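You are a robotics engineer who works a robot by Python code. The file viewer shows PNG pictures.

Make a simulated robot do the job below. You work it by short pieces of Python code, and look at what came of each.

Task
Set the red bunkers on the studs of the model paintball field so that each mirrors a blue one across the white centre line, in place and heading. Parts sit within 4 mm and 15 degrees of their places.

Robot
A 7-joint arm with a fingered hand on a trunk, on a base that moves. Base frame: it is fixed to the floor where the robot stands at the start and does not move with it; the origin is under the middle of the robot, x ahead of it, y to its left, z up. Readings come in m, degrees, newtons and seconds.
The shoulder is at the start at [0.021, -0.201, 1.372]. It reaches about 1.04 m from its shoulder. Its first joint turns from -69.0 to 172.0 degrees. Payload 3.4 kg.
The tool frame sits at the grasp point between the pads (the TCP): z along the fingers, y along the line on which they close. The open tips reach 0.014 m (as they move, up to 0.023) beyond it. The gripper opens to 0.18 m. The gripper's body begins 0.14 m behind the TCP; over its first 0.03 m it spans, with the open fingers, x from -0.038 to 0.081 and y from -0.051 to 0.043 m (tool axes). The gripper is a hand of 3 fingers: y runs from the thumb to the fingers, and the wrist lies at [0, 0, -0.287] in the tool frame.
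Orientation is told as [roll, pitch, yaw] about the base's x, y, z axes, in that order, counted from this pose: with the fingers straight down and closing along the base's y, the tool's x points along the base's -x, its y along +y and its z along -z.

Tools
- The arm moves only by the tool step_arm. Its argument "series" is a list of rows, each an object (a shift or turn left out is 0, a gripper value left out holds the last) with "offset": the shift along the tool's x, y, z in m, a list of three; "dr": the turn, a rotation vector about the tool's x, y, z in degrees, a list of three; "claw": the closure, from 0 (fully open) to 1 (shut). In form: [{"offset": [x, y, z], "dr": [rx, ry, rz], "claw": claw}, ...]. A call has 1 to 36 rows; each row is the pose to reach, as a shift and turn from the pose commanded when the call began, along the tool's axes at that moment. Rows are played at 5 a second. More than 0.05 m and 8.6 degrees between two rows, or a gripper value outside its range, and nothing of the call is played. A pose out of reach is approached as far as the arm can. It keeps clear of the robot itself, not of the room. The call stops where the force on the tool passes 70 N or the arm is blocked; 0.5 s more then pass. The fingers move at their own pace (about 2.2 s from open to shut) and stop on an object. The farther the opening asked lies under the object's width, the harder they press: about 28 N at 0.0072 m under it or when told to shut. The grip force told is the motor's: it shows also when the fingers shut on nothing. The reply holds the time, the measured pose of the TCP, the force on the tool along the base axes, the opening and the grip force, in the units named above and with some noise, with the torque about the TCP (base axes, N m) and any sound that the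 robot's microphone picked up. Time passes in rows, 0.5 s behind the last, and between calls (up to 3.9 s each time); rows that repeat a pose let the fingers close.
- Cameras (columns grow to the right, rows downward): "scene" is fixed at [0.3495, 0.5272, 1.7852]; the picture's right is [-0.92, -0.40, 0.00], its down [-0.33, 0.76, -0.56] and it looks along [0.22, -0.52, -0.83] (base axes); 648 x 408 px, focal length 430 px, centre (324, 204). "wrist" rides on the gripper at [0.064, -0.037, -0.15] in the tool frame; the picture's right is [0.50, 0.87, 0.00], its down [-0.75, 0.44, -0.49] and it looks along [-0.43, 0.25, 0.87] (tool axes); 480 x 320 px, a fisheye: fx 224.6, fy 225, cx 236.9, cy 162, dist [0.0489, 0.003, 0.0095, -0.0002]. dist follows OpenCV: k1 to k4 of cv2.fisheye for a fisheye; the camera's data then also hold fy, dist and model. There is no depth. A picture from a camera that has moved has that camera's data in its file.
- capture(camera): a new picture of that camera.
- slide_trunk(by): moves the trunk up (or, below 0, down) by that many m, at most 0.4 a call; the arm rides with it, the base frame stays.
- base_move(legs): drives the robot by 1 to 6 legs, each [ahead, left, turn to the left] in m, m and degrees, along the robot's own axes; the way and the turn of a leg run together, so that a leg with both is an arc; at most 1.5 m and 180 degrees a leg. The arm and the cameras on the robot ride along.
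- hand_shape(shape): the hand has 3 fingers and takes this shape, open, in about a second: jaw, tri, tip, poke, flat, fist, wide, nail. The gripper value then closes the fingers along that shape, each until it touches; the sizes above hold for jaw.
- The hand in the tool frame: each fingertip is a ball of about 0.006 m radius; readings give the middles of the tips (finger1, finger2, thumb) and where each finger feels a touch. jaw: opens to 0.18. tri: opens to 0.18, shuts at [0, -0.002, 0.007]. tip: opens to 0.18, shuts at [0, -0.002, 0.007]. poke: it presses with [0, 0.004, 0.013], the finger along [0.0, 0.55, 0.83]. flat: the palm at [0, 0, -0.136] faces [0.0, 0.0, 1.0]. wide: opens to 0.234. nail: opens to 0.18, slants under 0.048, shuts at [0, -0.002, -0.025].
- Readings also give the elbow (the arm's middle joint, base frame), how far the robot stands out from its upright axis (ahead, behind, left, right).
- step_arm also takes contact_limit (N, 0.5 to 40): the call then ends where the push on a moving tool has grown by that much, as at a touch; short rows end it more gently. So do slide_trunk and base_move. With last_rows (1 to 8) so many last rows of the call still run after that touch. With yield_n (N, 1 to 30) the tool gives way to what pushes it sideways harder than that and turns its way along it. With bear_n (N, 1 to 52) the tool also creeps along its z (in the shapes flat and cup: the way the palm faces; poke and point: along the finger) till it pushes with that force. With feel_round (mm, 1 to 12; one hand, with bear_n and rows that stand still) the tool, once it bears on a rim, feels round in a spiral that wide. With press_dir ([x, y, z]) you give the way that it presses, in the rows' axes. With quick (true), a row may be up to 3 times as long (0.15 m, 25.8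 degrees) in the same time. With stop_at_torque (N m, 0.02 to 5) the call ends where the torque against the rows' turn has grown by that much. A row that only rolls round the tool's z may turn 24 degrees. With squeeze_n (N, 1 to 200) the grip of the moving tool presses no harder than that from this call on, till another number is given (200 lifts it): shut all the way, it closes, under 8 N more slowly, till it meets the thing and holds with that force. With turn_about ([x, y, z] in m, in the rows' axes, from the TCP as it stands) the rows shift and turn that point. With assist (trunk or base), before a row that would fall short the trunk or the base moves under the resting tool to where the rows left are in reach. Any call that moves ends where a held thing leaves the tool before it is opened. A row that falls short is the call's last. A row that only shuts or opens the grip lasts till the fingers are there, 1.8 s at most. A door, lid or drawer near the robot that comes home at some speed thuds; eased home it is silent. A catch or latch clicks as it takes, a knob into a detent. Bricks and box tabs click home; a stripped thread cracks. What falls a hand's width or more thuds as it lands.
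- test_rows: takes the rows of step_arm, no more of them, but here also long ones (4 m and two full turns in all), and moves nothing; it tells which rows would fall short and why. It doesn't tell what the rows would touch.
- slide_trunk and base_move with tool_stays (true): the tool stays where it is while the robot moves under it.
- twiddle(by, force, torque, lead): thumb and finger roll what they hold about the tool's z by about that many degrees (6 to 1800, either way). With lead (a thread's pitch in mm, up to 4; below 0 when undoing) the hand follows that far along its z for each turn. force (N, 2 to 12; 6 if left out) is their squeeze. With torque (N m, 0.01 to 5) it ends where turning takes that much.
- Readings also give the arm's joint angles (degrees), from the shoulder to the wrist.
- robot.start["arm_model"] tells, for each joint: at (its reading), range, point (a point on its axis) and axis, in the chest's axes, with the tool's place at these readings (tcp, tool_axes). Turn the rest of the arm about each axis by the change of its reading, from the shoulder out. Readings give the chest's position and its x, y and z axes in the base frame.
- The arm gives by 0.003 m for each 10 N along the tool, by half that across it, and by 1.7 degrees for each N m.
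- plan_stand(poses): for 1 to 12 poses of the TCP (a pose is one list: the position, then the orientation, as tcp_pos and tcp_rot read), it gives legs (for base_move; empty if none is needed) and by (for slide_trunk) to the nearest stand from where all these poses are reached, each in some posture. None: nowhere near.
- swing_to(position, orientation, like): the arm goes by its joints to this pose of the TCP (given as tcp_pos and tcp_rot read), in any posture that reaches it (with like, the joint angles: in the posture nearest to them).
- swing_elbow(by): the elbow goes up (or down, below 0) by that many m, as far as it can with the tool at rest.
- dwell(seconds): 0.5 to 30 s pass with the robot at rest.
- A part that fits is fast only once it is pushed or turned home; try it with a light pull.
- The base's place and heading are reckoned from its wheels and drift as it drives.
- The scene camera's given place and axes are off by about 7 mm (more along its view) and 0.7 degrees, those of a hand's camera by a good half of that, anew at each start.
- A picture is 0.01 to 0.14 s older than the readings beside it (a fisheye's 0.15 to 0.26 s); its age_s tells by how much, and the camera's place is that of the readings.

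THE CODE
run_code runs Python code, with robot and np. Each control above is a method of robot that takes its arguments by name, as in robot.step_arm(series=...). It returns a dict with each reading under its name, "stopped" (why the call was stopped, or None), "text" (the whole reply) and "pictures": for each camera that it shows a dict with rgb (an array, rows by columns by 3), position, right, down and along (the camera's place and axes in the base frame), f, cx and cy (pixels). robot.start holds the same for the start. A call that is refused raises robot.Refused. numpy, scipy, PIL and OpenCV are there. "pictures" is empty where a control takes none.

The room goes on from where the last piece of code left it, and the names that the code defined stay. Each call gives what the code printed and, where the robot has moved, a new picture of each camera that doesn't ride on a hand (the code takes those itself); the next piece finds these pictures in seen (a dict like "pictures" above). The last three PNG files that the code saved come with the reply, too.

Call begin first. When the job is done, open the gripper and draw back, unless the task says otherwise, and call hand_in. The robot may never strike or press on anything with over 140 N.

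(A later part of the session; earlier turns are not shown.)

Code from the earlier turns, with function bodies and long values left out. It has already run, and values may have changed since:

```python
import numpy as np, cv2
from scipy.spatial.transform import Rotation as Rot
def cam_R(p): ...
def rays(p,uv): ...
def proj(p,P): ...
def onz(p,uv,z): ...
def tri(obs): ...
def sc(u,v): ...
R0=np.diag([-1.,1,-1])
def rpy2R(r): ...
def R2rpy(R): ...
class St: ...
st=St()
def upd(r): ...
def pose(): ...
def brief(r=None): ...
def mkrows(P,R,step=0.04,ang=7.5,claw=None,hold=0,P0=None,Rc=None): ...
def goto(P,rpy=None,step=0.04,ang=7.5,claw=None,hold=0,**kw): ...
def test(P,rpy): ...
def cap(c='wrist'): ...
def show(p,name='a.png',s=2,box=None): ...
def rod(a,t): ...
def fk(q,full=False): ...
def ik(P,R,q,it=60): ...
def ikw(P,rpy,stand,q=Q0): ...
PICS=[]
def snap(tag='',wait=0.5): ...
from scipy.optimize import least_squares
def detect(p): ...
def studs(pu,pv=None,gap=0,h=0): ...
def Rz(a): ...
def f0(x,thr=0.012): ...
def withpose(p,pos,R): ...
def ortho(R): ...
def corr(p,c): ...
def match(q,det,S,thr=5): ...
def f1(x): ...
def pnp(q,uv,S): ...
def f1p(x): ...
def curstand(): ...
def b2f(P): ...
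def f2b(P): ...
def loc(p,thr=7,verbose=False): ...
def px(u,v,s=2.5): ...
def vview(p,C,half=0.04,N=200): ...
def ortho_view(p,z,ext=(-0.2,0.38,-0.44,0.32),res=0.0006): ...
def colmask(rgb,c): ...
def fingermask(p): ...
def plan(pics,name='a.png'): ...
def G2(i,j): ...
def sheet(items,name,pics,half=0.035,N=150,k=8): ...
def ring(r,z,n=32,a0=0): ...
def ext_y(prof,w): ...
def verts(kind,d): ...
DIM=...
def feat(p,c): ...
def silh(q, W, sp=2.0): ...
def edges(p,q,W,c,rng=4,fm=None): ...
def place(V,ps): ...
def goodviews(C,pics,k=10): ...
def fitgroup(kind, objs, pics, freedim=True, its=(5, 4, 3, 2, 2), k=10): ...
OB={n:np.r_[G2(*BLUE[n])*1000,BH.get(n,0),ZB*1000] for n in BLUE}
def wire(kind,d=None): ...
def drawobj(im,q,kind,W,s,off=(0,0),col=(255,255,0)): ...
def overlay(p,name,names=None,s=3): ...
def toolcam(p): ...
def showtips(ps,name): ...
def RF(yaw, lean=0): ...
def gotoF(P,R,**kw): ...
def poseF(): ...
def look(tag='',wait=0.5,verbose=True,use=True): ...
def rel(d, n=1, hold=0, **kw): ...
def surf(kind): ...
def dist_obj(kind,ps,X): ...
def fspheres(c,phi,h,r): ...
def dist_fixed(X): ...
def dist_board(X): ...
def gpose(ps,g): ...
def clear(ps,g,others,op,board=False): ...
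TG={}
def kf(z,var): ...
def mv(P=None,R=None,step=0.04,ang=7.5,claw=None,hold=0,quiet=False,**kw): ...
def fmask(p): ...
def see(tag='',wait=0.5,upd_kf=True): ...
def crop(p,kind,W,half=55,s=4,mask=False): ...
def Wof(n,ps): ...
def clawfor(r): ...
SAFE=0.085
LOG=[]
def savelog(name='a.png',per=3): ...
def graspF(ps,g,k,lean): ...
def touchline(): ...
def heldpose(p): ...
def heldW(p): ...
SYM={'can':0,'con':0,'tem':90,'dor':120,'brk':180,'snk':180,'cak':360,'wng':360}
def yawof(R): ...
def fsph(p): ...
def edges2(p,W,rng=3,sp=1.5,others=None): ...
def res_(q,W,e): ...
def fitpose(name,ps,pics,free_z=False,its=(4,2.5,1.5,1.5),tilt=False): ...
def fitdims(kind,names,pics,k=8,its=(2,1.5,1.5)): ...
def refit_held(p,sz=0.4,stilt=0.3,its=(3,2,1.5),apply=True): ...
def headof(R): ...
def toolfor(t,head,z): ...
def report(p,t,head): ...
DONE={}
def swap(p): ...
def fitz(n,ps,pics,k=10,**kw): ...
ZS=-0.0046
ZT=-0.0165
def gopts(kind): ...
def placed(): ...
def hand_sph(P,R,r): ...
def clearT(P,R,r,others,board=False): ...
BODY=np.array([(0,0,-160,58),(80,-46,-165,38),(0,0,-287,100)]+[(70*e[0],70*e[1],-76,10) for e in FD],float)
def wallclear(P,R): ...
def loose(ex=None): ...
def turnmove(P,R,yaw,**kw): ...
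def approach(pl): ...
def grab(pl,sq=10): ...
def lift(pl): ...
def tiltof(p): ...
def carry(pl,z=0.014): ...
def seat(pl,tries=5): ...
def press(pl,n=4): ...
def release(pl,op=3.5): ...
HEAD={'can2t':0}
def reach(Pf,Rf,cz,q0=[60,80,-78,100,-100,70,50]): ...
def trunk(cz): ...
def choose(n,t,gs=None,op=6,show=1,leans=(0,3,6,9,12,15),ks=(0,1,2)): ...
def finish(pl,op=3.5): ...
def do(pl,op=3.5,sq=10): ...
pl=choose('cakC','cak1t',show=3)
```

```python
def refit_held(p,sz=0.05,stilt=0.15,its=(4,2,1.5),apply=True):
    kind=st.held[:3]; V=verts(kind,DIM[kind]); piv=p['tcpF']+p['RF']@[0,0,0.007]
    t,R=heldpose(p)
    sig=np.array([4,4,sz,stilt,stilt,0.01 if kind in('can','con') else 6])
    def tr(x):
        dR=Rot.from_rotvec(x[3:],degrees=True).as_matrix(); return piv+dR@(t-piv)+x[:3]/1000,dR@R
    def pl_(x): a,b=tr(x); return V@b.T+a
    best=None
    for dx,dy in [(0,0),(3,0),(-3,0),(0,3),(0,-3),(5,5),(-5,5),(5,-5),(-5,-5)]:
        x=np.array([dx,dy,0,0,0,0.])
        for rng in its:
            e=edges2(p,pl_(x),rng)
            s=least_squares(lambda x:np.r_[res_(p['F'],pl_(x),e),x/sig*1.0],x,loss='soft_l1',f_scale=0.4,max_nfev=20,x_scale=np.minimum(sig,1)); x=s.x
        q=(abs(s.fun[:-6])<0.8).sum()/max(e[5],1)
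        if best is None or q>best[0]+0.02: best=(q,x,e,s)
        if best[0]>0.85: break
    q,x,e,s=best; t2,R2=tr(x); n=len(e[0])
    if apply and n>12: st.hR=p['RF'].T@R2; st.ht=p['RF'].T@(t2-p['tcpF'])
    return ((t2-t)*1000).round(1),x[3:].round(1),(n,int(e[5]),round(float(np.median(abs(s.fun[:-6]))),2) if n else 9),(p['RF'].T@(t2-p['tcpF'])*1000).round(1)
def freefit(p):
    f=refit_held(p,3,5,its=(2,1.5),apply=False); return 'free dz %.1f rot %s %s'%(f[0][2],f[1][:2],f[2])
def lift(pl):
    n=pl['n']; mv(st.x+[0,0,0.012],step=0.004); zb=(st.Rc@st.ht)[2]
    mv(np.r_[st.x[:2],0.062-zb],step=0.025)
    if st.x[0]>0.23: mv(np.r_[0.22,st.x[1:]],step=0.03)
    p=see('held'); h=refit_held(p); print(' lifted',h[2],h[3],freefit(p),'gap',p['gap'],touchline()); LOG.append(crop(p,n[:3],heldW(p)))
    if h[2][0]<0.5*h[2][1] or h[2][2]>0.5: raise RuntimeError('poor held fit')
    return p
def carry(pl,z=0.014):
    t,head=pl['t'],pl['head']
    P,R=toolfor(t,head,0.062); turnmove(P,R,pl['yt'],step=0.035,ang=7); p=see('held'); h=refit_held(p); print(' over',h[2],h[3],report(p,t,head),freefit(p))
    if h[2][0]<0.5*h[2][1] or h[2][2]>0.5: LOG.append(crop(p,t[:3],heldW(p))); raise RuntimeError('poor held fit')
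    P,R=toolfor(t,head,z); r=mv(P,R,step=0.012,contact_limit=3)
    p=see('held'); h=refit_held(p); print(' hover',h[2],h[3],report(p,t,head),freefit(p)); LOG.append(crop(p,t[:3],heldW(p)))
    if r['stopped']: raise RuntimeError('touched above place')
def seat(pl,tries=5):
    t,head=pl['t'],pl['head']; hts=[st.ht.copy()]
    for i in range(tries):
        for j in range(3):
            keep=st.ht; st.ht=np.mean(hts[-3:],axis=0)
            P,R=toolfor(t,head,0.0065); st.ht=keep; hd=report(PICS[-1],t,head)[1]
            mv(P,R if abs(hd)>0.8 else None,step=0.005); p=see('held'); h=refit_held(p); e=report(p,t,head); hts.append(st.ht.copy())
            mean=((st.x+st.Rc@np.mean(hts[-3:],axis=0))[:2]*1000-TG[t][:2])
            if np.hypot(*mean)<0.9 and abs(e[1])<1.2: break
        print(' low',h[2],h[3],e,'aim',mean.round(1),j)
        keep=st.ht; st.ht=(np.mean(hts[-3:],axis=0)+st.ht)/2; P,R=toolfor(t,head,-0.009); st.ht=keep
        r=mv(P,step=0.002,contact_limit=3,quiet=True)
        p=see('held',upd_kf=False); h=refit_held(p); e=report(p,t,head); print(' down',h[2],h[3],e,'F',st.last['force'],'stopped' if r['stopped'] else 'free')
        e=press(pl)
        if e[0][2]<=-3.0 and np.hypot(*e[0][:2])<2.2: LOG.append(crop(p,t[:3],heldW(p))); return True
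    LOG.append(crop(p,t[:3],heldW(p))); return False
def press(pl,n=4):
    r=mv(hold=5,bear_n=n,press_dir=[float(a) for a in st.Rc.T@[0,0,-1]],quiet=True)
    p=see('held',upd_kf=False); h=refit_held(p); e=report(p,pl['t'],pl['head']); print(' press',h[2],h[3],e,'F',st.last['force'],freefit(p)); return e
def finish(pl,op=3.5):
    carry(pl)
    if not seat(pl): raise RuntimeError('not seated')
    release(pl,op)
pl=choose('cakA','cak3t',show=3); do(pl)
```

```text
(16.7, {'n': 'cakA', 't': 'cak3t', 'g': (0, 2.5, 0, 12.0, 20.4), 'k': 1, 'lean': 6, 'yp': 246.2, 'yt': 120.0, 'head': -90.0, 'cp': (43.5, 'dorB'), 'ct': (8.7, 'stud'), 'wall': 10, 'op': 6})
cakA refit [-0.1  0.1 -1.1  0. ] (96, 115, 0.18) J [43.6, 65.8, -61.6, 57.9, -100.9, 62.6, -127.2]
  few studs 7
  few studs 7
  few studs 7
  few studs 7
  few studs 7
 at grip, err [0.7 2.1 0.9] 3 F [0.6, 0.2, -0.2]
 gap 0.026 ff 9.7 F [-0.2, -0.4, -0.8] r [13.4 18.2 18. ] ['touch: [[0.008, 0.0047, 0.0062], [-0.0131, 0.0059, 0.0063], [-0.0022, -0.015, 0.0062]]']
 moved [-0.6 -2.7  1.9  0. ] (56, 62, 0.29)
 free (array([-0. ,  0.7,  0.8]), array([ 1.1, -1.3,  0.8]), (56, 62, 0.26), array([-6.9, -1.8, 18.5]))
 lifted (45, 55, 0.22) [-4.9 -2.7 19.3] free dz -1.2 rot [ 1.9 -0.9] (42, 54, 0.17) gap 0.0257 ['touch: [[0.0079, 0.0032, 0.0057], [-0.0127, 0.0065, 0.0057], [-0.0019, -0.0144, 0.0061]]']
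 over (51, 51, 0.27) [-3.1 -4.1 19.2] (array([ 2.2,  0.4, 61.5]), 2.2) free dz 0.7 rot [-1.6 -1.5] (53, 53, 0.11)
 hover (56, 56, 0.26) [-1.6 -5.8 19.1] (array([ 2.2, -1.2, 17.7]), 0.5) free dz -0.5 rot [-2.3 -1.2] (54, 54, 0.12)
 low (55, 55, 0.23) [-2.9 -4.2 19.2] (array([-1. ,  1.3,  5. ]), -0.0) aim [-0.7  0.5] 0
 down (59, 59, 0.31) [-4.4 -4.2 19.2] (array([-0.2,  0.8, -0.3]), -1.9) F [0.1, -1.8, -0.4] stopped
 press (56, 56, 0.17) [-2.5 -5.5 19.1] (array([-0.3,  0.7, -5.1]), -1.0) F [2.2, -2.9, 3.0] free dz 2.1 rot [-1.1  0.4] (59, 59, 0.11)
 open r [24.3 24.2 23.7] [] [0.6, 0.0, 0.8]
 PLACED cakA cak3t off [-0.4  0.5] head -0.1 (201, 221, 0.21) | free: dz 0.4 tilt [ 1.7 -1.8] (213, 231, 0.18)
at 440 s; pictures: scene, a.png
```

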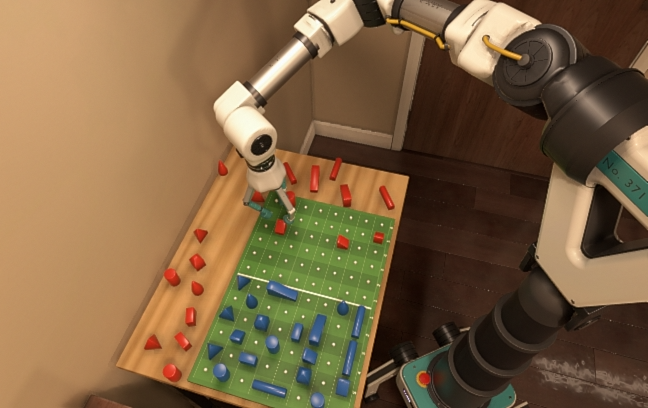

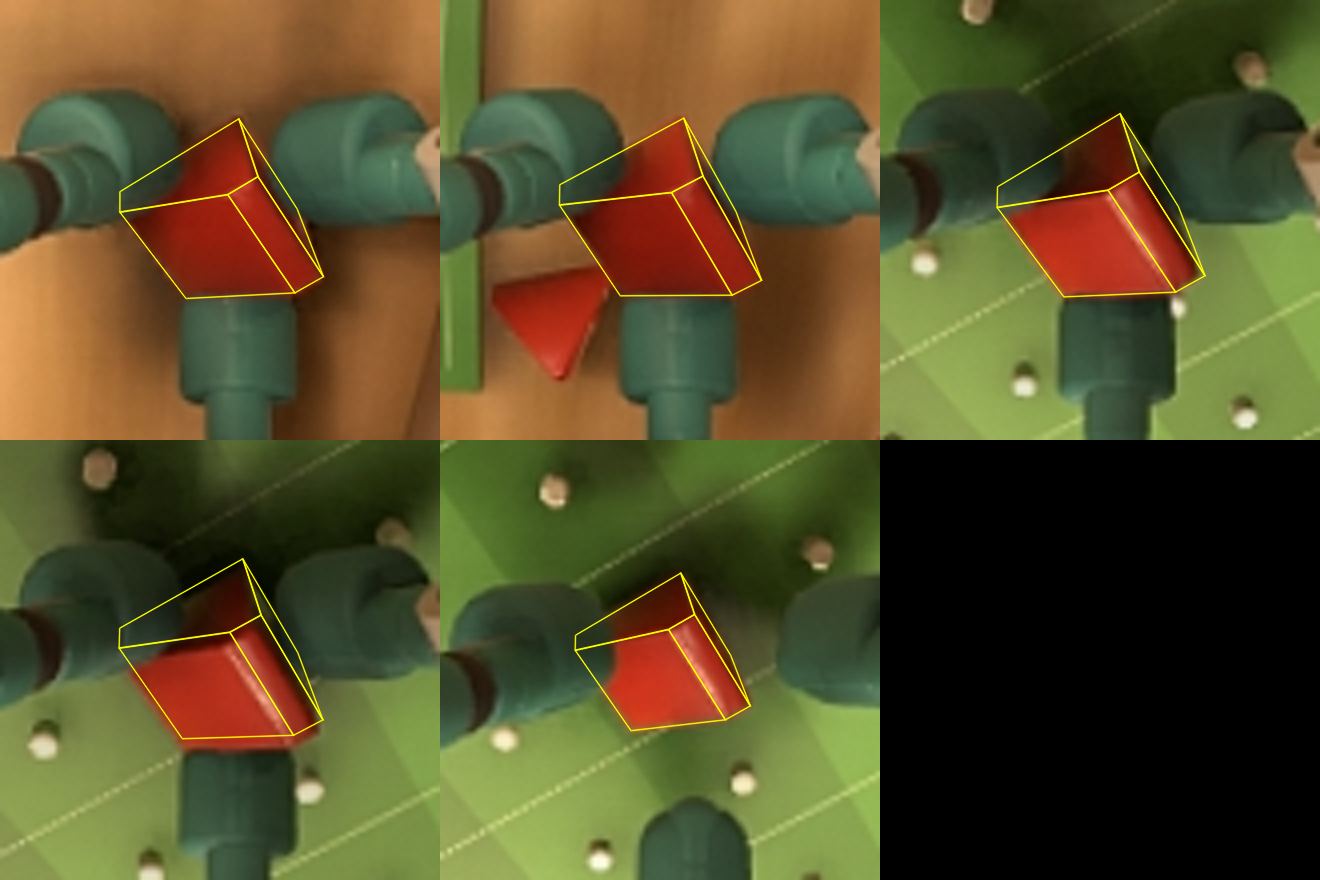

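```python
def seat(pl,tries=5):
    t,head=pl['t'],pl['head']; hts=[st.ht.copy()]
    for i in range(tries):
        for j in range(3):
            keep=st.ht; st.ht=np.mean(hts[-3:],axis=0)
            P,R=toolfor(t,head,0.0065); st.ht=keep; hd=report(PICS[-1],t,head)[1]
            mv(P,R if abs(hd)>0.8 else None,step=0.005); p=see('held'); h=refit_held(p); e=report(p,t,head); hts.append(st.ht.copy())
            mean=((st.x+st.Rc@np.mean(hts[-3:],axis=0))[:2]*1000-TG[t][:2])
            if np.hypot(*mean)<0.9 and abs(e[1])<1.2: break
        print(' low',h[2],h[3],e,'aim',mean.round(1),j)
        keep=st.ht; st.ht=(np.mean(hts[-3:],axis=0)+st.ht)/2; P,R=toolfor(t,head,-0.009); st.ht=keep
        r=mv(P,step=0.002,contact_limit=3,quiet=True)
        p=see('held',upd_kf=False); h=refit_held(p); e=report(p,t,head); print(' down',h[2],h[3],e,'F',st.last['force'],'stopped' if r['stopped'] else 'free')
        e=press(pl); p=PICS[-1]
        if e[0][2]<=-3.0 and np.hypot(*e[0][:2])<2.2: LOG.append(crop(p,t[:3],heldW(p))); return True
    LOG.append(crop(p,t[:3],heldW(p))); return False
pl=choose('dorB','dor3t',gs=[(60,0,0,18,14.3)],show=4)
approach(pl); p=grab(pl,8); print(freefit(p))
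mv(st.x+[0,0,0.010],step=0.004)
for k in range(4):
    p=see('held',2.0); h=refit_held(p); print(h[2],h[3],freefit(p),p['gap'],st.last['finger_force'],touchline())
LOG.append(crop(p,'dor',heldW(p))); savelog()
```

```text
(16.5, {'n': 'dorB', 't': 'dor3t', 'g': (60, 0, 0, 18.0, 14.3), 'k': 2, 'lean': 9, 'yp': 21.0, 'yt': 60.0, 'head': 30.0, 'cp': (47.4, 'temA'), 'ct': (7.1, 'dor3'), 'wall': 16, 'op': 6})
(13.9, {'n': 'dorB', 't': 'dor3t', 'g': (60, 0, 0, 18.0, 14.3), 'k': 2, 'lean': 9, 'yp': 21.0, 'yt': 180.0, 'head': 150.0, 'cp': (47.4, 'temA'), 'ct': (5.6, 'dor3'), 'wall': 16, 'op': 6})
(13.3, {'n': 'dorB', 't': 'dor3t', 'g': (60, 0, 0, 18.0, 14.3), 'k': 1, 'lean': 9, 'yp': 261.0, 'yt': 60.0, 'head': 150.0, 'cp': (47.4, 'temA'), 'ct': (5.6, 'dor3'), 'wall': 16, 'op': 6})
(2.6, {'n': 'dorB', 't': 'dor3t', 'g': (60, 0, 0, 18.0, 14.3), 'k': 1, 'lean': 9, 'yp': 261.0, 'yt': 180.0, 'head': -90.0, 'cp': (47.4, 'temA'), 'ct': (-2.0, 'dor3'), 'wall': 16, 'op': 6})
  few studs 5
dorB refit [ 1.  -0.  -0.4 -0. ] (77, 89, 0.18) J [45.2, 59.5, -56.2, 59.8, -111.1, 66.7, 105.3]
  few studs 3
  few studs 3
 at grip, err [-0.5 -0.6 -0.1] 0 F [0.1, 0.3, 0.0]
  few studs 3
 gap 0.0154 ff 8.2 F [-0.1, -0.6, 0.4] r [11.6 14.9 11.3] ['touch: [[0.007, 0.0053, 0.0094], [-0.0093, 0.006, 0.0083], [-0.0006, -0.0094, 0.0081]]']
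 moved [ 4.  -0.1  3.5  0. ] (62, 71, 0.25)
 free (array([ 0.2, -0.5,  0.4]), array([-0.7, -0.7, -0.9]), (61, 70, 0.21), array([-1.5, -0.3, 25.5]))
free dz 2.2 rot [-0.6 -1.1] (63, 75, 0.14)
  few studs 3
(76, 81, 0.19) [-1.9  2.1 25.8] free dz 1.6 rot [-1.1 -2.7] (76, 82, 0.18) 0.0152 8.1 ['touch: [[0.0067, 0.005, 0.0092], [-0.0104, 0.0041, 0.008], [-0.0003, -0.0088, 0.0075]]']
  few studs 3
(76, 82, 0.18) [-1.4  2.2 25.7] free dz 2.5 rot [-0.9 -1.3] (78, 82, 0.2) 0.0151 7.9 ['touch: [[0.0071, 0.0036, 0.0089], [-0.0087, 0.0063, 0.0077], [-0.0005, -0.0096, 0.0079]]']
  few studs 3
(78, 82, 0.2) [-1.6  2.2 25.8] free dz 0.4 rot [-1.1 -2.5] (75, 81, 0.19) 0.0151 7.9 ['touch: [[0.0067, 0.004, 0.0089], [-0.0092, 0.0063, 0.0079], [0.0007, -0.0083, 0.0078]]']
  few studs 3
(77, 81, 0.19) [-1.5  2.2 25.7] free dz 1.3 rot [-1.3 -3.1] (75, 82, 0.24) 0.0151 8.3 ['touch: [[0.0066, 0.0044, 0.0095], [-0.0092, 0.0057, 0.0083], [0.0001, -0.01, 0.0081]]']
at 464 s; pictures: scene, a.png
```

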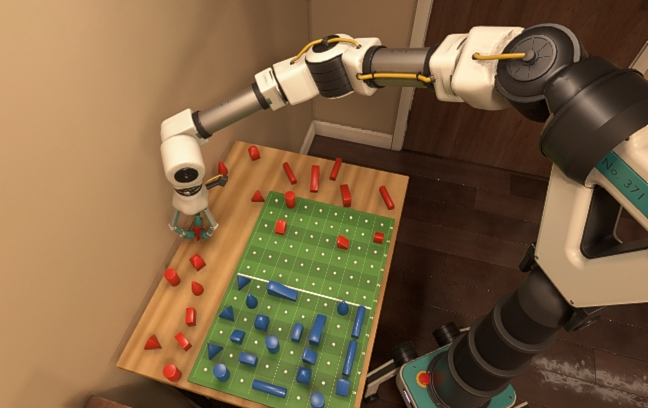

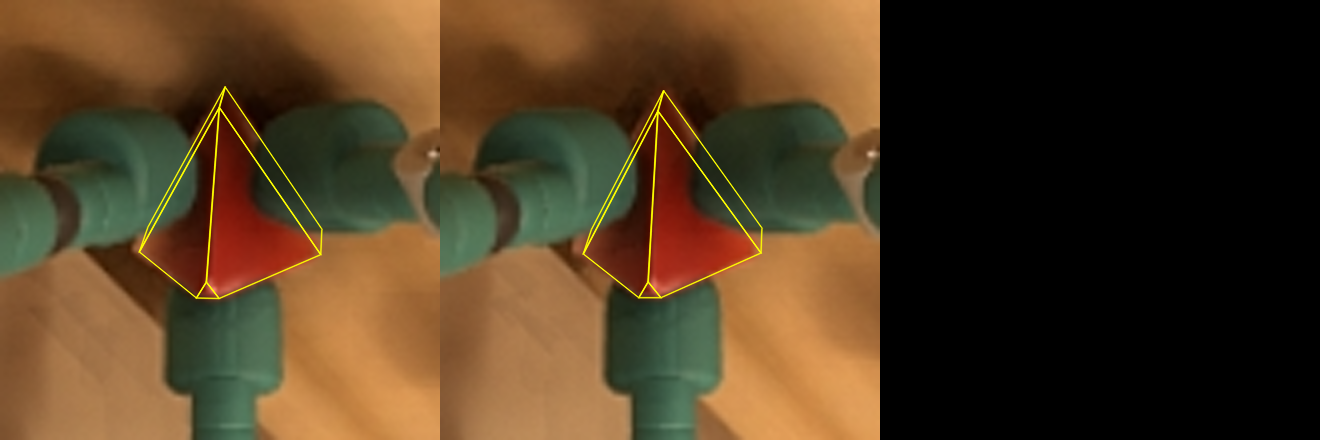

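```python
try:
    lift(pl); finish(pl,3.0)
finally: savelog()
```

```text
lifted (75, 80, 0.24) [-1.8 -0.  25.9] free dz 0.7 rot [ 0.1 -2. ] (76, 79, 0.15) gap 0.0146 ['touch: [[0.0072, 0.0044, 0.009], [-0.0091, 0.0052, 0.0076], [0.0007, -0.009, 0.0082]]']
 over (70, 81, 0.25) [-0.3 -0.9 25.7] (array([ 0.4, -1. , 61.2]), 2.4) free dz -0.7 rot [ 1.9 -1.6] (70, 78, 0.12)
 hover (71, 80, 0.22) [ 1.5 -1.6 25.5] (array([-0.6, -1.3, 16.9]), 0.4) free dz 0.9 rot [ 2.7 -0.1] (70, 80, 0.12)
 low (74, 81, 0.24) [-0.   0.9 25.6] (array([0.4, 0.9, 6.1]), -0.1) aim [-0.1  0.7] 0
 down (72, 80, 0.21) [ 1.7  0.  25.4] (array([0.4, 0.1, 1.4]), -3.0) F [0.0, -0.2, 0.7] stopped
 press (73, 82, 0.26) [-0.6  0.5 25.7] (array([-0.1,  0.8,  0.8]), -1.5) F [0.4, -0.2, 3.9] free dz 4.8 rot [ 0.8 -1.3] (74, 84, 0.17)
 low (70, 81, 0.22) [-0.1 -0.6 25.7] (array([ 0.1, -0.4,  6.1]), 0.3) aim [ 0.1 -0.1] 0
 down (78, 81, 0.23) [-1.4  0.5 25.8] (array([ 0.4,  0. , -4.8]), -1.9) F [-0.7, -0.8, 2.4] stopped
 press (73, 82, 0.22) [-1.1  0.1 25.8] (array([ 0.8,  0.1, -4.5]), -3.0) F [-0.1, -0.1, 3.8] free dz 1.3 rot [ 2.4 -2.1] (70, 79, 0.09)
 open r [16.3 17.8 18.1] [] [-0.3, 0.3, 0.7]
 PLACED dorB dor3t off [ 1.2 -0.4] head -4.4 (213, 255, 0.24) | free: dz 0.8 tilt [-0.7 -0.7] (217, 257, 0.14)
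at 490 s; pictures: scene, a.png
```

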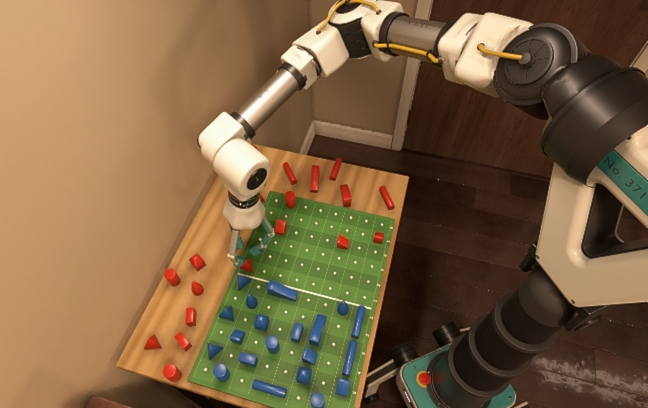

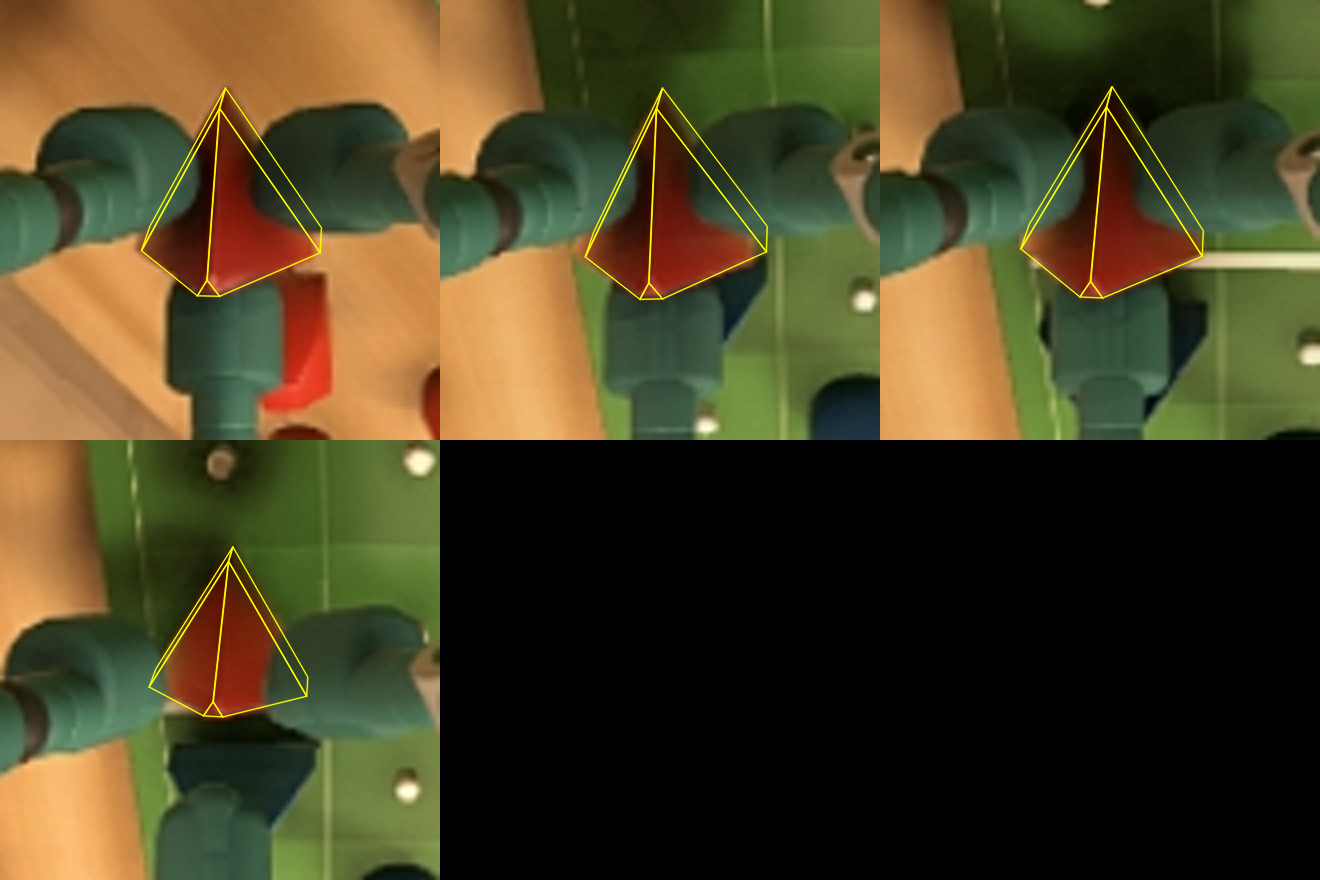

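```python
def trim(pl):
    t,head=pl['t'],pl['head']
    if t[:3] in('can','con','wng','snk'): return
    for k in range(2):
        e=report(PICS[-1],t,head)
        if abs(e[1])<2.0: return
        c=np.r_[TG[t][:2]/1000,0]; D=Rz(-e[1]); mv(c+D@(st.x-c),D@st.Rc,ang=3,contact_limit=6,quiet=True)
        e=press(pl,3)
        if e[0][2]>-3: raise RuntimeError('rose')
def finish(pl,op=3.5):
    carry(pl)
    if not seat(pl): raise RuntimeError('not seated')
    trim(pl); release(pl,op)
pl=choose('dorC','dor1t',gs=[(60,0,0,18,14.3)],show=3); do(pl,3.0,8)
```

```text
(16.6, {'n': 'dorC', 't': 'dor1t', 'g': (60, 0, 0, 18.0, 14.3), 'k': 2, 'lean': 0, 'yp': 74.6, 'yt': 60.0, 'head': 30.0, 'cp': (6.0, 'board'), 'ct': (6.5, 'canC'), 'wall': 73, 'op': 6})
(16.5, {'n': 'dorC', 't': 'dor1t', 'g': (60, 0, 0, 18.0, 14.3), 'k': 0, 'lean': 0, 'yp': 194.6, 'yt': 180.0, 'head': 30.0, 'cp': (6.0, 'board'), 'ct': (6.5, 'canC'), 'wall': 69, 'op': 6})
(16.3, {'n': 'dorC', 't': 'dor1t', 'g': (60, 0, 0, 18.0, 14.3), 'k': 2, 'lean': 0, 'yp': 74.6, 'yt': 180.0, 'head': 150.0, 'cp': (6.0, 'board'), 'ct': (6.5, 'canC'), 'wall': 73, 'op': 6})
dorC refit [ 0.5  0.5 -0.1  0. ] (137, 161, 0.22) J [28.1, 80.7, -57.8, 74.1, -90.7, 59.3, 44.7]
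 at grip, err [-1.  -0.9  0.7] 0 F [-0.7, 0.1, -0.3]
 gap 0.0151 ff 5.9 F [0.2, 0.3, 0.0] r [14.1 12.7 12.7] ['touch: [[0.0085, 0.0049, 0.0076], [-0.0075, 0.0037, 0.0088], [0.0007, -0.0081, 0.008]]']
 moved [-0.1 -1.9  1.7  0. ] (63, 80, 0.34)
 free (array([ 1. , -0.9,  0.3]), array([-2. , -1.6, -2.8]), (68, 81, 0.21), array([ 1.4, -2.1, 25.6]))
 lifted (64, 80, 0.33) [ 1.5  0.7 25.9] free dz -1.3 rot [-1.6 -1.8] (67, 79, 0.18) gap 0.0152 ['touch: [[0.009, 0.0045, 0.0085], [-0.0082, 0.0038, 0.0094], [-0.0001, -0.0075, 0.0074]]']
 over (70, 79, 0.33) [ 0.3 -0.3 25.9] (array([ 1.7, -0.4, 62. ]), -3.9) free dz -4.2 rot [-1.7  1.1] (67, 77, 0.15)
 hover (65, 81, 0.3) [ 0.7 -0.3 25.9] (array([ 0.5, -1.3, 14.7]), 3.7) free dz -2.4 rot [-1.4 -1.8] (68, 79, 0.14)
 low (64, 79, 0.22) [ 1.4 -0.9 25.9] (array([-0.2,  0.5,  5.6]), 1.0) aim [-0.1  0. ] 0
 down (63, 78, 0.2) [ 2.9  0.1 25.9] (array([-0.1,  1.2, -4.4]), 2.5) F [-1.7, -2.4, -0.1] stopped
 press (68, 79, 0.23) [ 1.2 -0.3 25.9] (array([-0. ,  1.1, -5.4]), 1.6) F [-0.7, -1.7, 3.2] free dz 2.2 rot [-0.7  0.7] (73, 80, 0.21)
 open r [16.8 15.8 15.4] [] [-0.8, 1.4, 0.3]
 PLACED dorC dor1t off [0.9 0.4] head -3.4 (218, 236, 0.3) | free: dz 0.7 tilt [-0.8 -1.4] (219, 236, 0.15)
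at 520 s; pictures: scene, a.png
```

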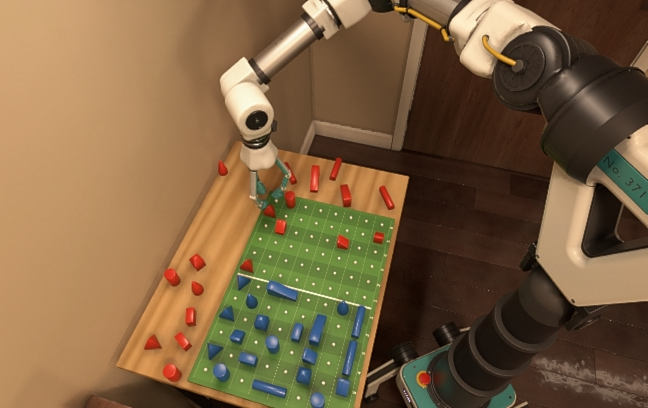

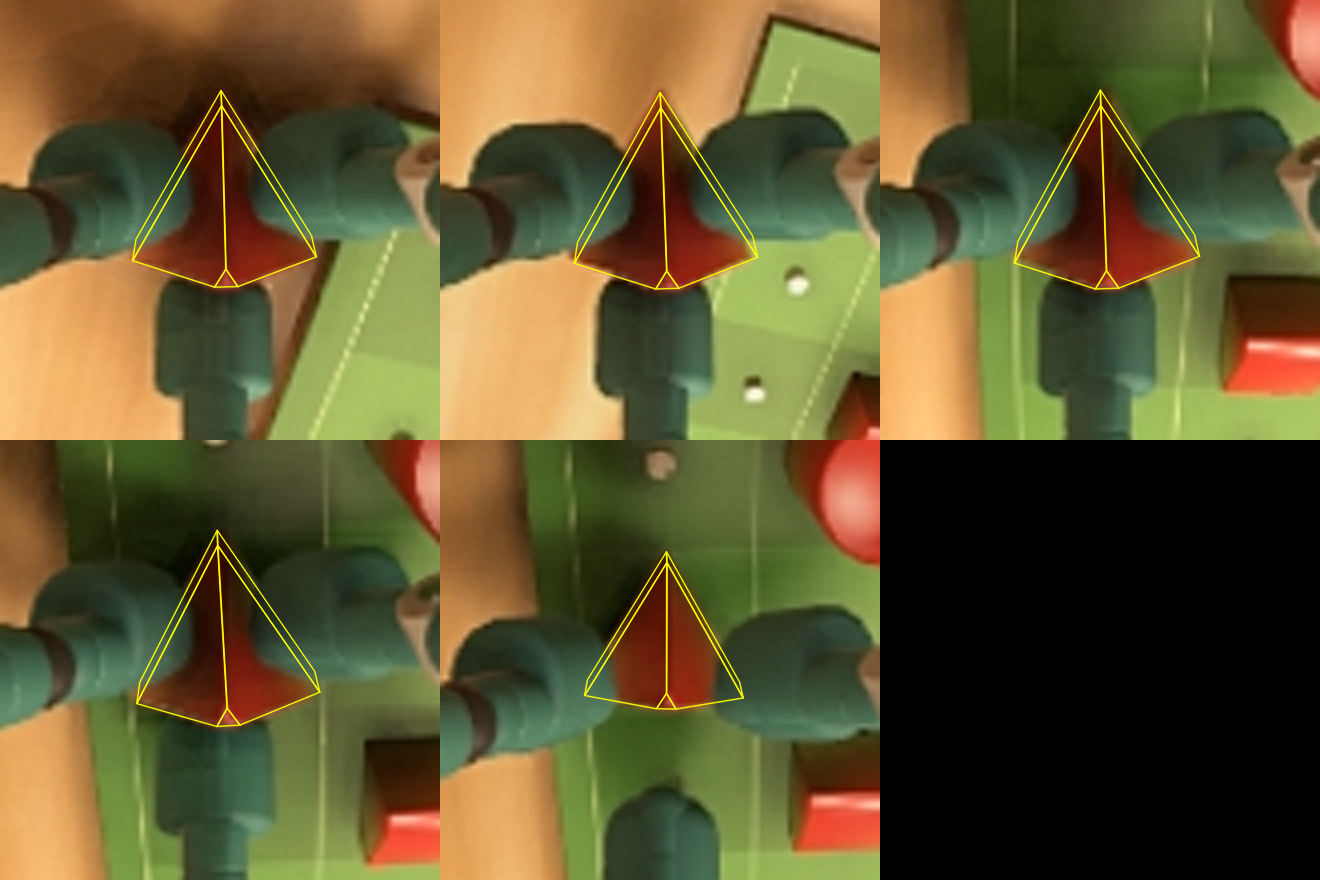

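```python
def RF(yaw,lean=0):
    if np.ndim(lean): a,d=lean
    else: a,d=lean,180
    ax=np.array([-np.sin(np.radians(d)),np.cos(np.radians(d)),0])
    return Rot.from_rotvec(ax*a,degrees=True).as_matrix()@Rz(yaw)@R0
print(-RF(90,10)[:,2],-RF(90,(10,-90))[:,2])
def plan1(n,t,g,k,lean,head=None,op=6):
    head=TG[t][2] if head is None else head
    yp=(OB[n][2]+g[0]+90+120*k-15)%360+15; P,R=graspF(OB[n],g,k,lean); d=head-OB[n][2]; yt=(yp+d-15)%360+15
    Rt=Rz(d)@R; Pt=(np.r_[TG[t][:2],TG[t][3]]+Rz(d)@(P*1000-OB[n][[0,1,3]]))/1000
    pl=dict(n=n,t=t,g=tuple(g),k=k,lean=lean,yp=round(float(yp),1),yt=round(float(yt),1),head=float(head),cp=clearT(P,R,g[4]+op,{**loose(n),**placed()},True),ct=clearT(Pt,Rt,g[4]+3.5,{**placed(),**loose(n)}),wall=round(wallclear(P,R)),op=op)
    print(pl); return pl
for n in ['wngA','wngB']:
    for a in (0,12):
        for k in range(3): plan1(n,'wng2t',(270,-5.7,7,14.5,22.5),k,(a,round(OB[n][2]+270)))
```

```text
[-0.1736  0.      0.9848] [ 0.     -0.1736  0.9848]
{'n': 'wngA', 't': 'wng2t', 'g': (270, -5.7, 7, 14.5, 22.5), 'k': 0, 'lean': (0, 382), 'yp': 112.2, 'yt': 360.0, 'head': 0.0, 'cp': (14.4, 'board'), 'ct': (1.3, 'wng2'), 'wall': 301, 'op': 6}
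{'n': 'wngA', 't': 'wng2t', 'g': (270, -5.7, 7, 14.5, 22.5), 'k': 1, 'lean': (0, 382), 'yp': 232.2, 'yt': 120.0, 'head': 0.0, 'cp': (14.4, 'board'), 'ct': (1.3, 'wng2'), 'wall': 311, 'op': 6}
{'n': 'wngA', 't': 'wng2t', 'g': (270, -5.7, 7, 14.5, 22.5), 'k': 2, 'lean': (0, 382), 'yp': 352.2, 'yt': 240.0, 'head': 0.0, 'cp': (14.4, 'board'), 'ct': (1.3, 'wng2'), 'wall': 311, 'op': 6}
{'n': 'wngA', 't': 'wng2t', 'g': (270, -5.7, 7, 14.5, 22.5), 'k': 0, 'lean': (12, 382), 'yp': 112.2, 'yt': 360.0, 'head': 0.0, 'cp': (15.2, 'board'), 'ct': (5.1, 'wng2'), 'wall': 255, 'op': 6}
{'n': 'wngA', 't': 'wng2t', 'g': (270, -5.7, 7, 14.5, 22.5), 'k': 1, 'lean': (12, 382), 'yp': 232.2, 'yt': 120.0, 'head': 0.0, 'cp': (15.2, 'board'), 'ct': (5.1, 'wng2'), 'wall': 255, 'op': 6}
{'n': 'wngA', 't': 'wng2t', 'g': (270, -5.7, 7, 14.5, 22.5), 'k': 2, 'lean': (12, 382), 'yp': 352.2, 'yt': 240.0, 'head': 0.0, 'cp': (15.2, 'board'), 'ct': (5.1, 'wng2'), 'wall': 255, 'op': 6}
{'n': 'wngB', 't': 'wng2t', 'g': (270, -5.7, 7, 14.5, 22.5), 'k': 0, 'lean': (0, 191), 'yp': 281.2, 'yt': 360.0, 'head': 0.0, 'cp': (11.0, 'snkB'), 'ct': (1.3, 'wng2'), 'wall': 201, 'op': 6}
{'n': 'wngB', 't': 'wng2t', 'g': (270, -5.7, 7, 14.5, 22.5), 'k': 1, 'lean': (0, 191), 'yp': 41.2, 'yt': 120.0, 'head': 0.0, 'cp': (11.0, 'snkB'), 'ct': (1.3, 'wng2'), 'wall': 201, 'op': 6}
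{'n': 'wngB', 't': 'wng2t', 'g': (270, -5.7, 7, 14.5, 22.5), 'k': 2, 'lean': (0, 191), 'yp': 161.2, 'yt': 240.0, 'head': 0.0, 'cp': (11.0, 'snkB'), 'ct': (1.3, 'wng2'), 'wall': 172, 'op': 6}
{'n': 'wngB', 't': 'wng2t', 'g': (270, -5.7, 7, 14.5, 22.5), 'k': 0, 'lean': (12, 191), 'yp': 281.2, 'yt': 360.0, 'head': 0.0, 'cp': (5.5, 'snkB'), 'ct': (5.1, 'wng2'), 'wall': 261, 'op': 6}
{'n': 'wngB', 't': 'wng2t', 'g': (270, -5.7, 7, 14.5, 22.5), 'k': 1, 'lean': (12, 191), 'yp': 41.2, 'yt': 120.0, 'head': 0.0, 'cp': (5.5, 'snkB'), 'ct': (5.1, 'wng2'), 'wall': 261, 'op': 6}
{'n': 'wngB', 't': 'wng2t', 'g': (270, -5.7, 7, 14.5, 22.5), 'k': 2, 'lean': (12, 191), 'yp': 161.2, 'yt': 240.0, 'head': 0.0, 'cp': (5.5, 'snkB'), 'ct': (5.1, 'wng2'), 'wall': 210, 'op': 6}
at 520 s; pictures: none, as the robot has not moved
```

```python
pl=plan1('wngA','wng2t',(270,-5.7,7,14.5,22.5),1,(12,22))
try:
    approach(pl); grab(pl,10); lift(pl)
finally: savelog()
```

```text
{'n': 'wngA', 't': 'wng2t', 'g': (270, -5.7, 7, 14.5, 22.5), 'k': 1, 'lean': (12, 22), 'yp': 232.2, 'yt': 120.0, 'head': 0.0, 'cp': (15.2, 'board'), 'ct': (5.1, 'wng2'), 'wall': 255, 'op': 6}
  few studs 7
  few studs 7
wngA refit [-0.1  0.   0.2 -0. ] (221, 242, 0.15) J [16.4, 98.3, -71.7, 104.0, -89.2, 45.7, -98.5]
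  few studs 7
  few studs 7
  few studs 7
  few studs 5
  few studs 7
 at grip, err [1.7 0.9 1.2] 3 F [0.3, 0.1, 1.1]
  few studs 7
 gap 0.0148 ff 5.5 F [-0.2, 0.1, 0.8] r [27.3  7.5 13.2] ['touch: [[0.0192, 0.0098, 0.0096], [-0.0028, 0.0054, 0.0071], -]']
 moved [ 4.6  3.8 -0.2  0. ] (98, 186, 0.24)
 free (array([ 0.7,  0.2, -0.1]), array([-1.1,  3.6, -2.1]), (147, 168, 0.2), array([ 8.9, 11.2, 20.6]))
  few studs 7
 lifted (81, 178, 0.24) [ 7.7 11.2 20.7] free dz 3.0 rot [-0.4 10.1] (118, 142, 0.13) gap 0.0147 ['touch: [[0.0199, 0.0112, 0.008], [-0.0021, 0.0011, 0.006], [0.0007, -0.0035, 0.0051]]']
Traceback (most recent call last):
  File "code54", line 4, in <module>
    approach(pl); grab(pl,10); lift(pl)
                               ~~~~^^^^
  File "code49", line 28, in lift
    if h[2][0]<0.5*h[2][1] or h[2][2]>0.5: raise RuntimeError('poor held fit')
                                           ^^^^^^^^^^^^^^^^^^^^^^^^^^^^^^^^^^^
RuntimeError: poor held fit
at 540 s; pictures: scene, a.png
```

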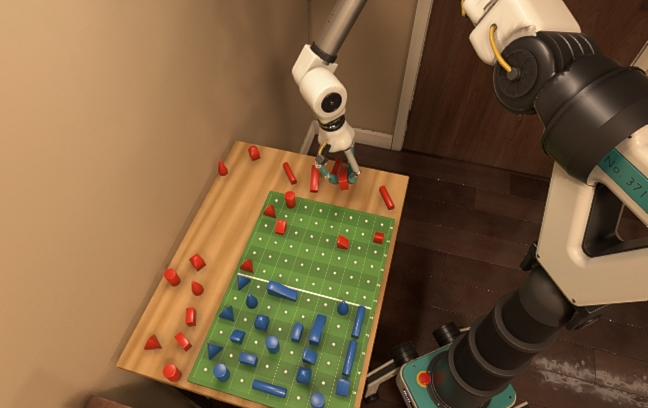

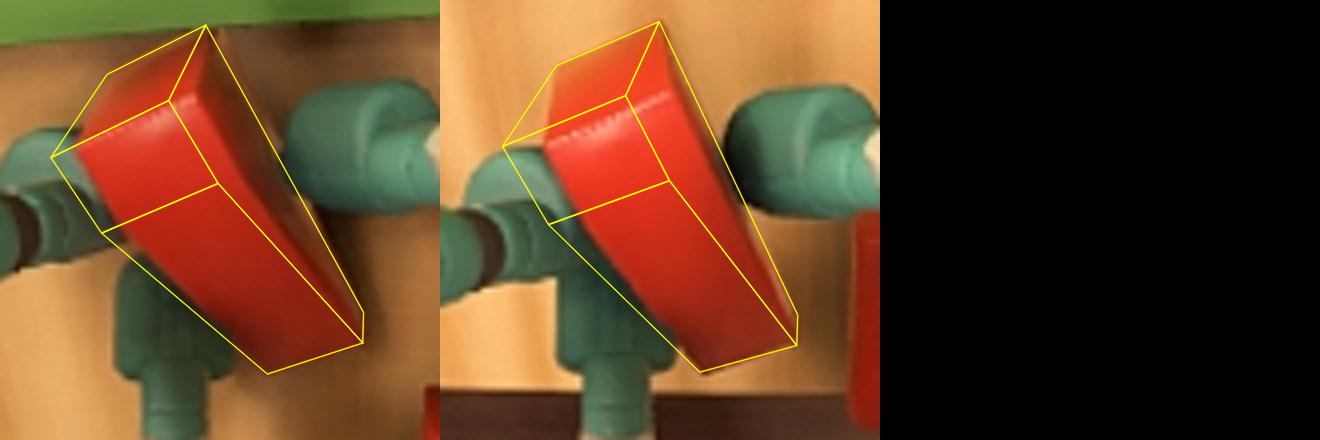

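```python
p=see('held')
for k in range(3): h=refit_held(p,0.5,8,its=(6,4,2,1.5)); print(h,tiltof(p))
LOG.append(crop(p,'wng',heldW(p)))
tp,Rp=heldpose(p); zax=Rp[:,2]; ax=np.cross(zax,[0,0,1]); D=Rot.from_rotvec(ax/np.linalg.norm(ax)*np.arcsin(np.linalg.norm(ax))).as_matrix()
Rn=D@st.Rc; print('new tool axis',-Rn[:,2])
Pn=np.r_[OB['wngA'][:2]/1000+[-0.004,-0.008],0.0]-Rn@st.ht
mv(Pn+[0,0,0.03],Rn,step=0.01,ang=3); mv(Pn,step=0.01,contact_limit=3); p=see('held'); print(refit_held(p,0.5,3),tiltof(p),heldpose(p)[0]*1000); LOG.append(crop(p,'wng',heldW(p))); savelog()
```

```text
few studs 7
(array([-0.8,  0.5,  2.2]), array([-1.3, 11.7, -2.8]), (141, 144, 0.28), array([ 7.3, 10.1, 18.7])) [11.6  1.1]
(array([0. , 0.1, 0.3]), array([ 0. ,  0.1, -0.1]), (141, 144, 0.27), array([ 7.3, 10. , 18.4])) [11.7  1.1]
(array([0. , 0.1, 0.1]), array([0. , 0.1, 0.1]), (141, 144, 0.26), array([ 7.4, 10. , 18.3])) [11.8  1. ]
new tool axis [-0.0122  0.0609  0.9981]
  few studs 6
(array([-1.1,  0. , -0.1]), array([0.4, 1.4, 0.7]), (138, 138, 0.27), array([ 6.7,  9.1, 18.4])) [ 1.3 -0.4] [ -27.867  -307.423    -0.4588]
at 544 s; pictures: scene, a.png
```

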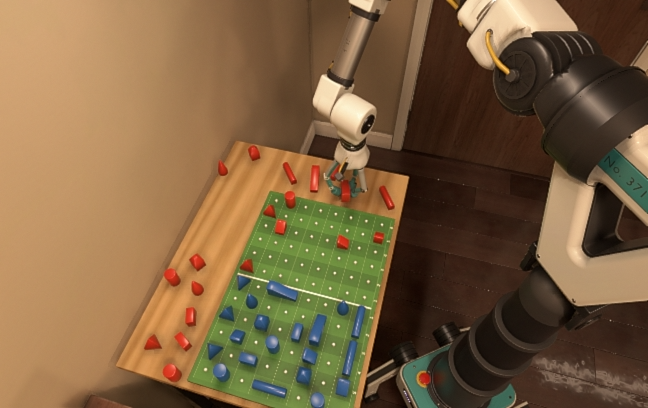

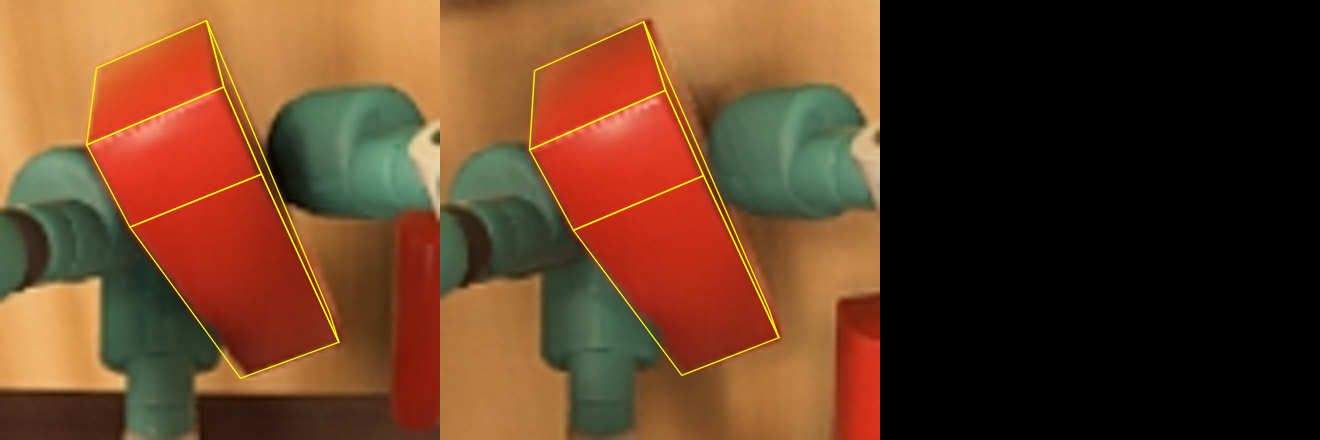

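```python
mv(st.x+[-0.02,-0.014,0],step=0.01)
r=mv(st.x+[0,0,-0.022],step=0.002,contact_limit=2.5); p=see('held',upd_kf=False); print(refit_held(p,0.5,3),tiltof(p),heldpose(p)[0]*1000)
tp,Rp=heldpose(p); OB['wngA']=np.r_[tp[:2]*1000,headof(Rp),ZT*1000]
for r_ in (22,28,35): mv(claw=clawfor(r_),hold=1)
st.held=None; p0=see('t'); mv(st.x+[0,0,0.045],step=0.008); p1=see('t'); mv(np.r_[st.x[:2],SAFE],RF(150)); st.yaw=150; p2=see('t')
ps,info=fitpose('wngA',OB['wngA'],[p1,p2],its=(6,4,2,1.5)); print(ps,info); OB['wngA']=ps; LOG.append(crop(p1,'wng',Wof('wngA',ps))); LOG.append(crop(p2,'wng',Wof('wngA',ps))); savelog()
for h in (20,25):
  for a in (0,8):
    for k in range(3): plan1('wngA','wng2t',(0,22.5,0,h,19.5),k,(a,round(OB['wngA'][2]+270)))
```

```text
STOP: stopped in row 11: the force on the tool changed by as much as was asked; the commanded pose now lies on the r F [-0.1, -0.7, 0.9]
  few studs 6
(array([0.8, 1.1, 0.7]), array([ 0.3, -1.9,  0. ]), (142, 143, 0.15), array([ 8. ,  9.1, 17.6])) [-0.6 -0.8] [ -46.071  -319.6182  -15.3131]
  few studs 6
  few studs 6
[ -49.6919 -322.0045  108.2961  -16.5002] (265, 278, 0.15)
{'n': 'wngA', 't': 'wng2t', 'g': (0, 22.5, 0, 20, 19.5), 'k': 0, 'lean': (0, 378), 'yp': 198.3, 'yt': 90.0, 'head': 0.0, 'cp': (11.9, 'board'), 'ct': (-0.4, 'wng2'), 'wall': 331, 'op': 6}
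{'n': 'wngA', 't': 'wng2t', 'g': (0, 22.5, 0, 20, 19.5), 'k': 1, 'lean': (0, 378), 'yp': 318.3, 'yt': 210.0, 'head': 0.0, 'cp': (11.9, 'board'), 'ct': (-0.4, 'wng2'), 'wall': 331, 'op': 6}
{'n': 'wngA', 't': 'wng2t', 'g': (0, 22.5, 0, 20, 19.5), 'k': 2, 'lean': (0, 378), 'yp': 78.3, 'yt': 330.0, 'head': 0.0, 'cp': (11.9, 'board'), 'ct': (-0.4, 'wng2'), 'wall': 331, 'op': 6}
{'n': 'wngA', 't': 'wng2t', 'g': (0, 22.5, 0, 20, 19.5), 'k': 0, 'lean': (8, 378), 'yp': 198.3, 'yt': 90.0, 'head': 0.0, 'cp': (11.9, 'board'), 'ct': (1.7, 'wng2'), 'wall': 292, 'op': 6}
{'n': 'wngA', 't': 'wng2t', 'g': (0, 22.5, 0, 20, 19.5), 'k': 1, 'lean': (8, 378), 'yp': 318.3, 'yt': 210.0, 'head': 0.0, 'cp': (11.9, 'board'), 'ct': (1.7, 'wng2'), 'wall': 292, 'op': 6}
{'n': 'wngA', 't': 'wng2t', 'g': (0, 22.5, 0, 20, 19.5), 'k': 2, 'lean': (8, 378), 'yp': 78.3, 'yt': 330.0, 'head': 0.0, 'cp': (11.9, 'board'), 'ct': (1.7, 'wng2'), 'wall': 292, 'op': 6}
{'n': 'wngA', 't': 'wng2t', 'g': (0, 22.5, 0, 25, 19.5), 'k': 0, 'lean': (0, 378), 'yp': 198.3, 'yt': 90.0, 'head': 0.0, 'cp': (14.9, 'board'), 'ct': (1.0, 'wng2'), 'wall': 331, 'op': 6}
{'n': 'wngA', 't': 'wng2t', 'g': (0, 22.5, 0, 25, 19.5), 'k': 1, 'lean': (0, 378), 'yp': 318.3, 'yt': 210.0, 'head': 0.0, 'cp': (14.9, 'board'), 'ct': (1.0, 'wng2'), 'wall': 331, 'op': 6}
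{'n': 'wngA', 't': 'wng2t', 'g': (0, 22.5, 0, 25, 19.5), 'k': 2, 'lean': (0, 378), 'yp': 78.3, 'yt': 330.0, 'head': 0.0, 'cp': (14.9, 'board'), 'ct': (1.0, 'wng2'), 'wall': 331, 'op': 6}
{'n': 'wngA', 't': 'wng2t', 'g': (0, 22.5, 0, 25, 19.5), 'k': 0, 'lean': (8, 378), 'yp': 198.3, 'yt': 90.0, 'head': 0.0, 'cp': (15.0, 'board'), 'ct': (3.3, 'wng2'), 'wall': 292, 'op': 6}
{'n': 'wngA', 't': 'wng2t', 'g': (0, 22.5, 0, 25, 19.5), 'k': 1, 'lean': (8, 378), 'yp': 318.3, 'yt': 210.0, 'head': 0.0, 'cp': (15.0, 'board'), 'ct': (3.3, 'wng2'), 'wall': 292, 'op': 6}
{'n': 'wngA', 't': 'wng2t', 'g': (0, 22.5, 0, 25, 19.5), 'k': 2, 'lean': (8, 378), 'yp': 78.3, 'yt': 330.0, 'head': 0.0, 'cp': (15.0, 'board'), 'ct': (3.3, 'wng2'), 'wall': 292, 'op': 6}
at 559 s; pictures: scene, a.png
```

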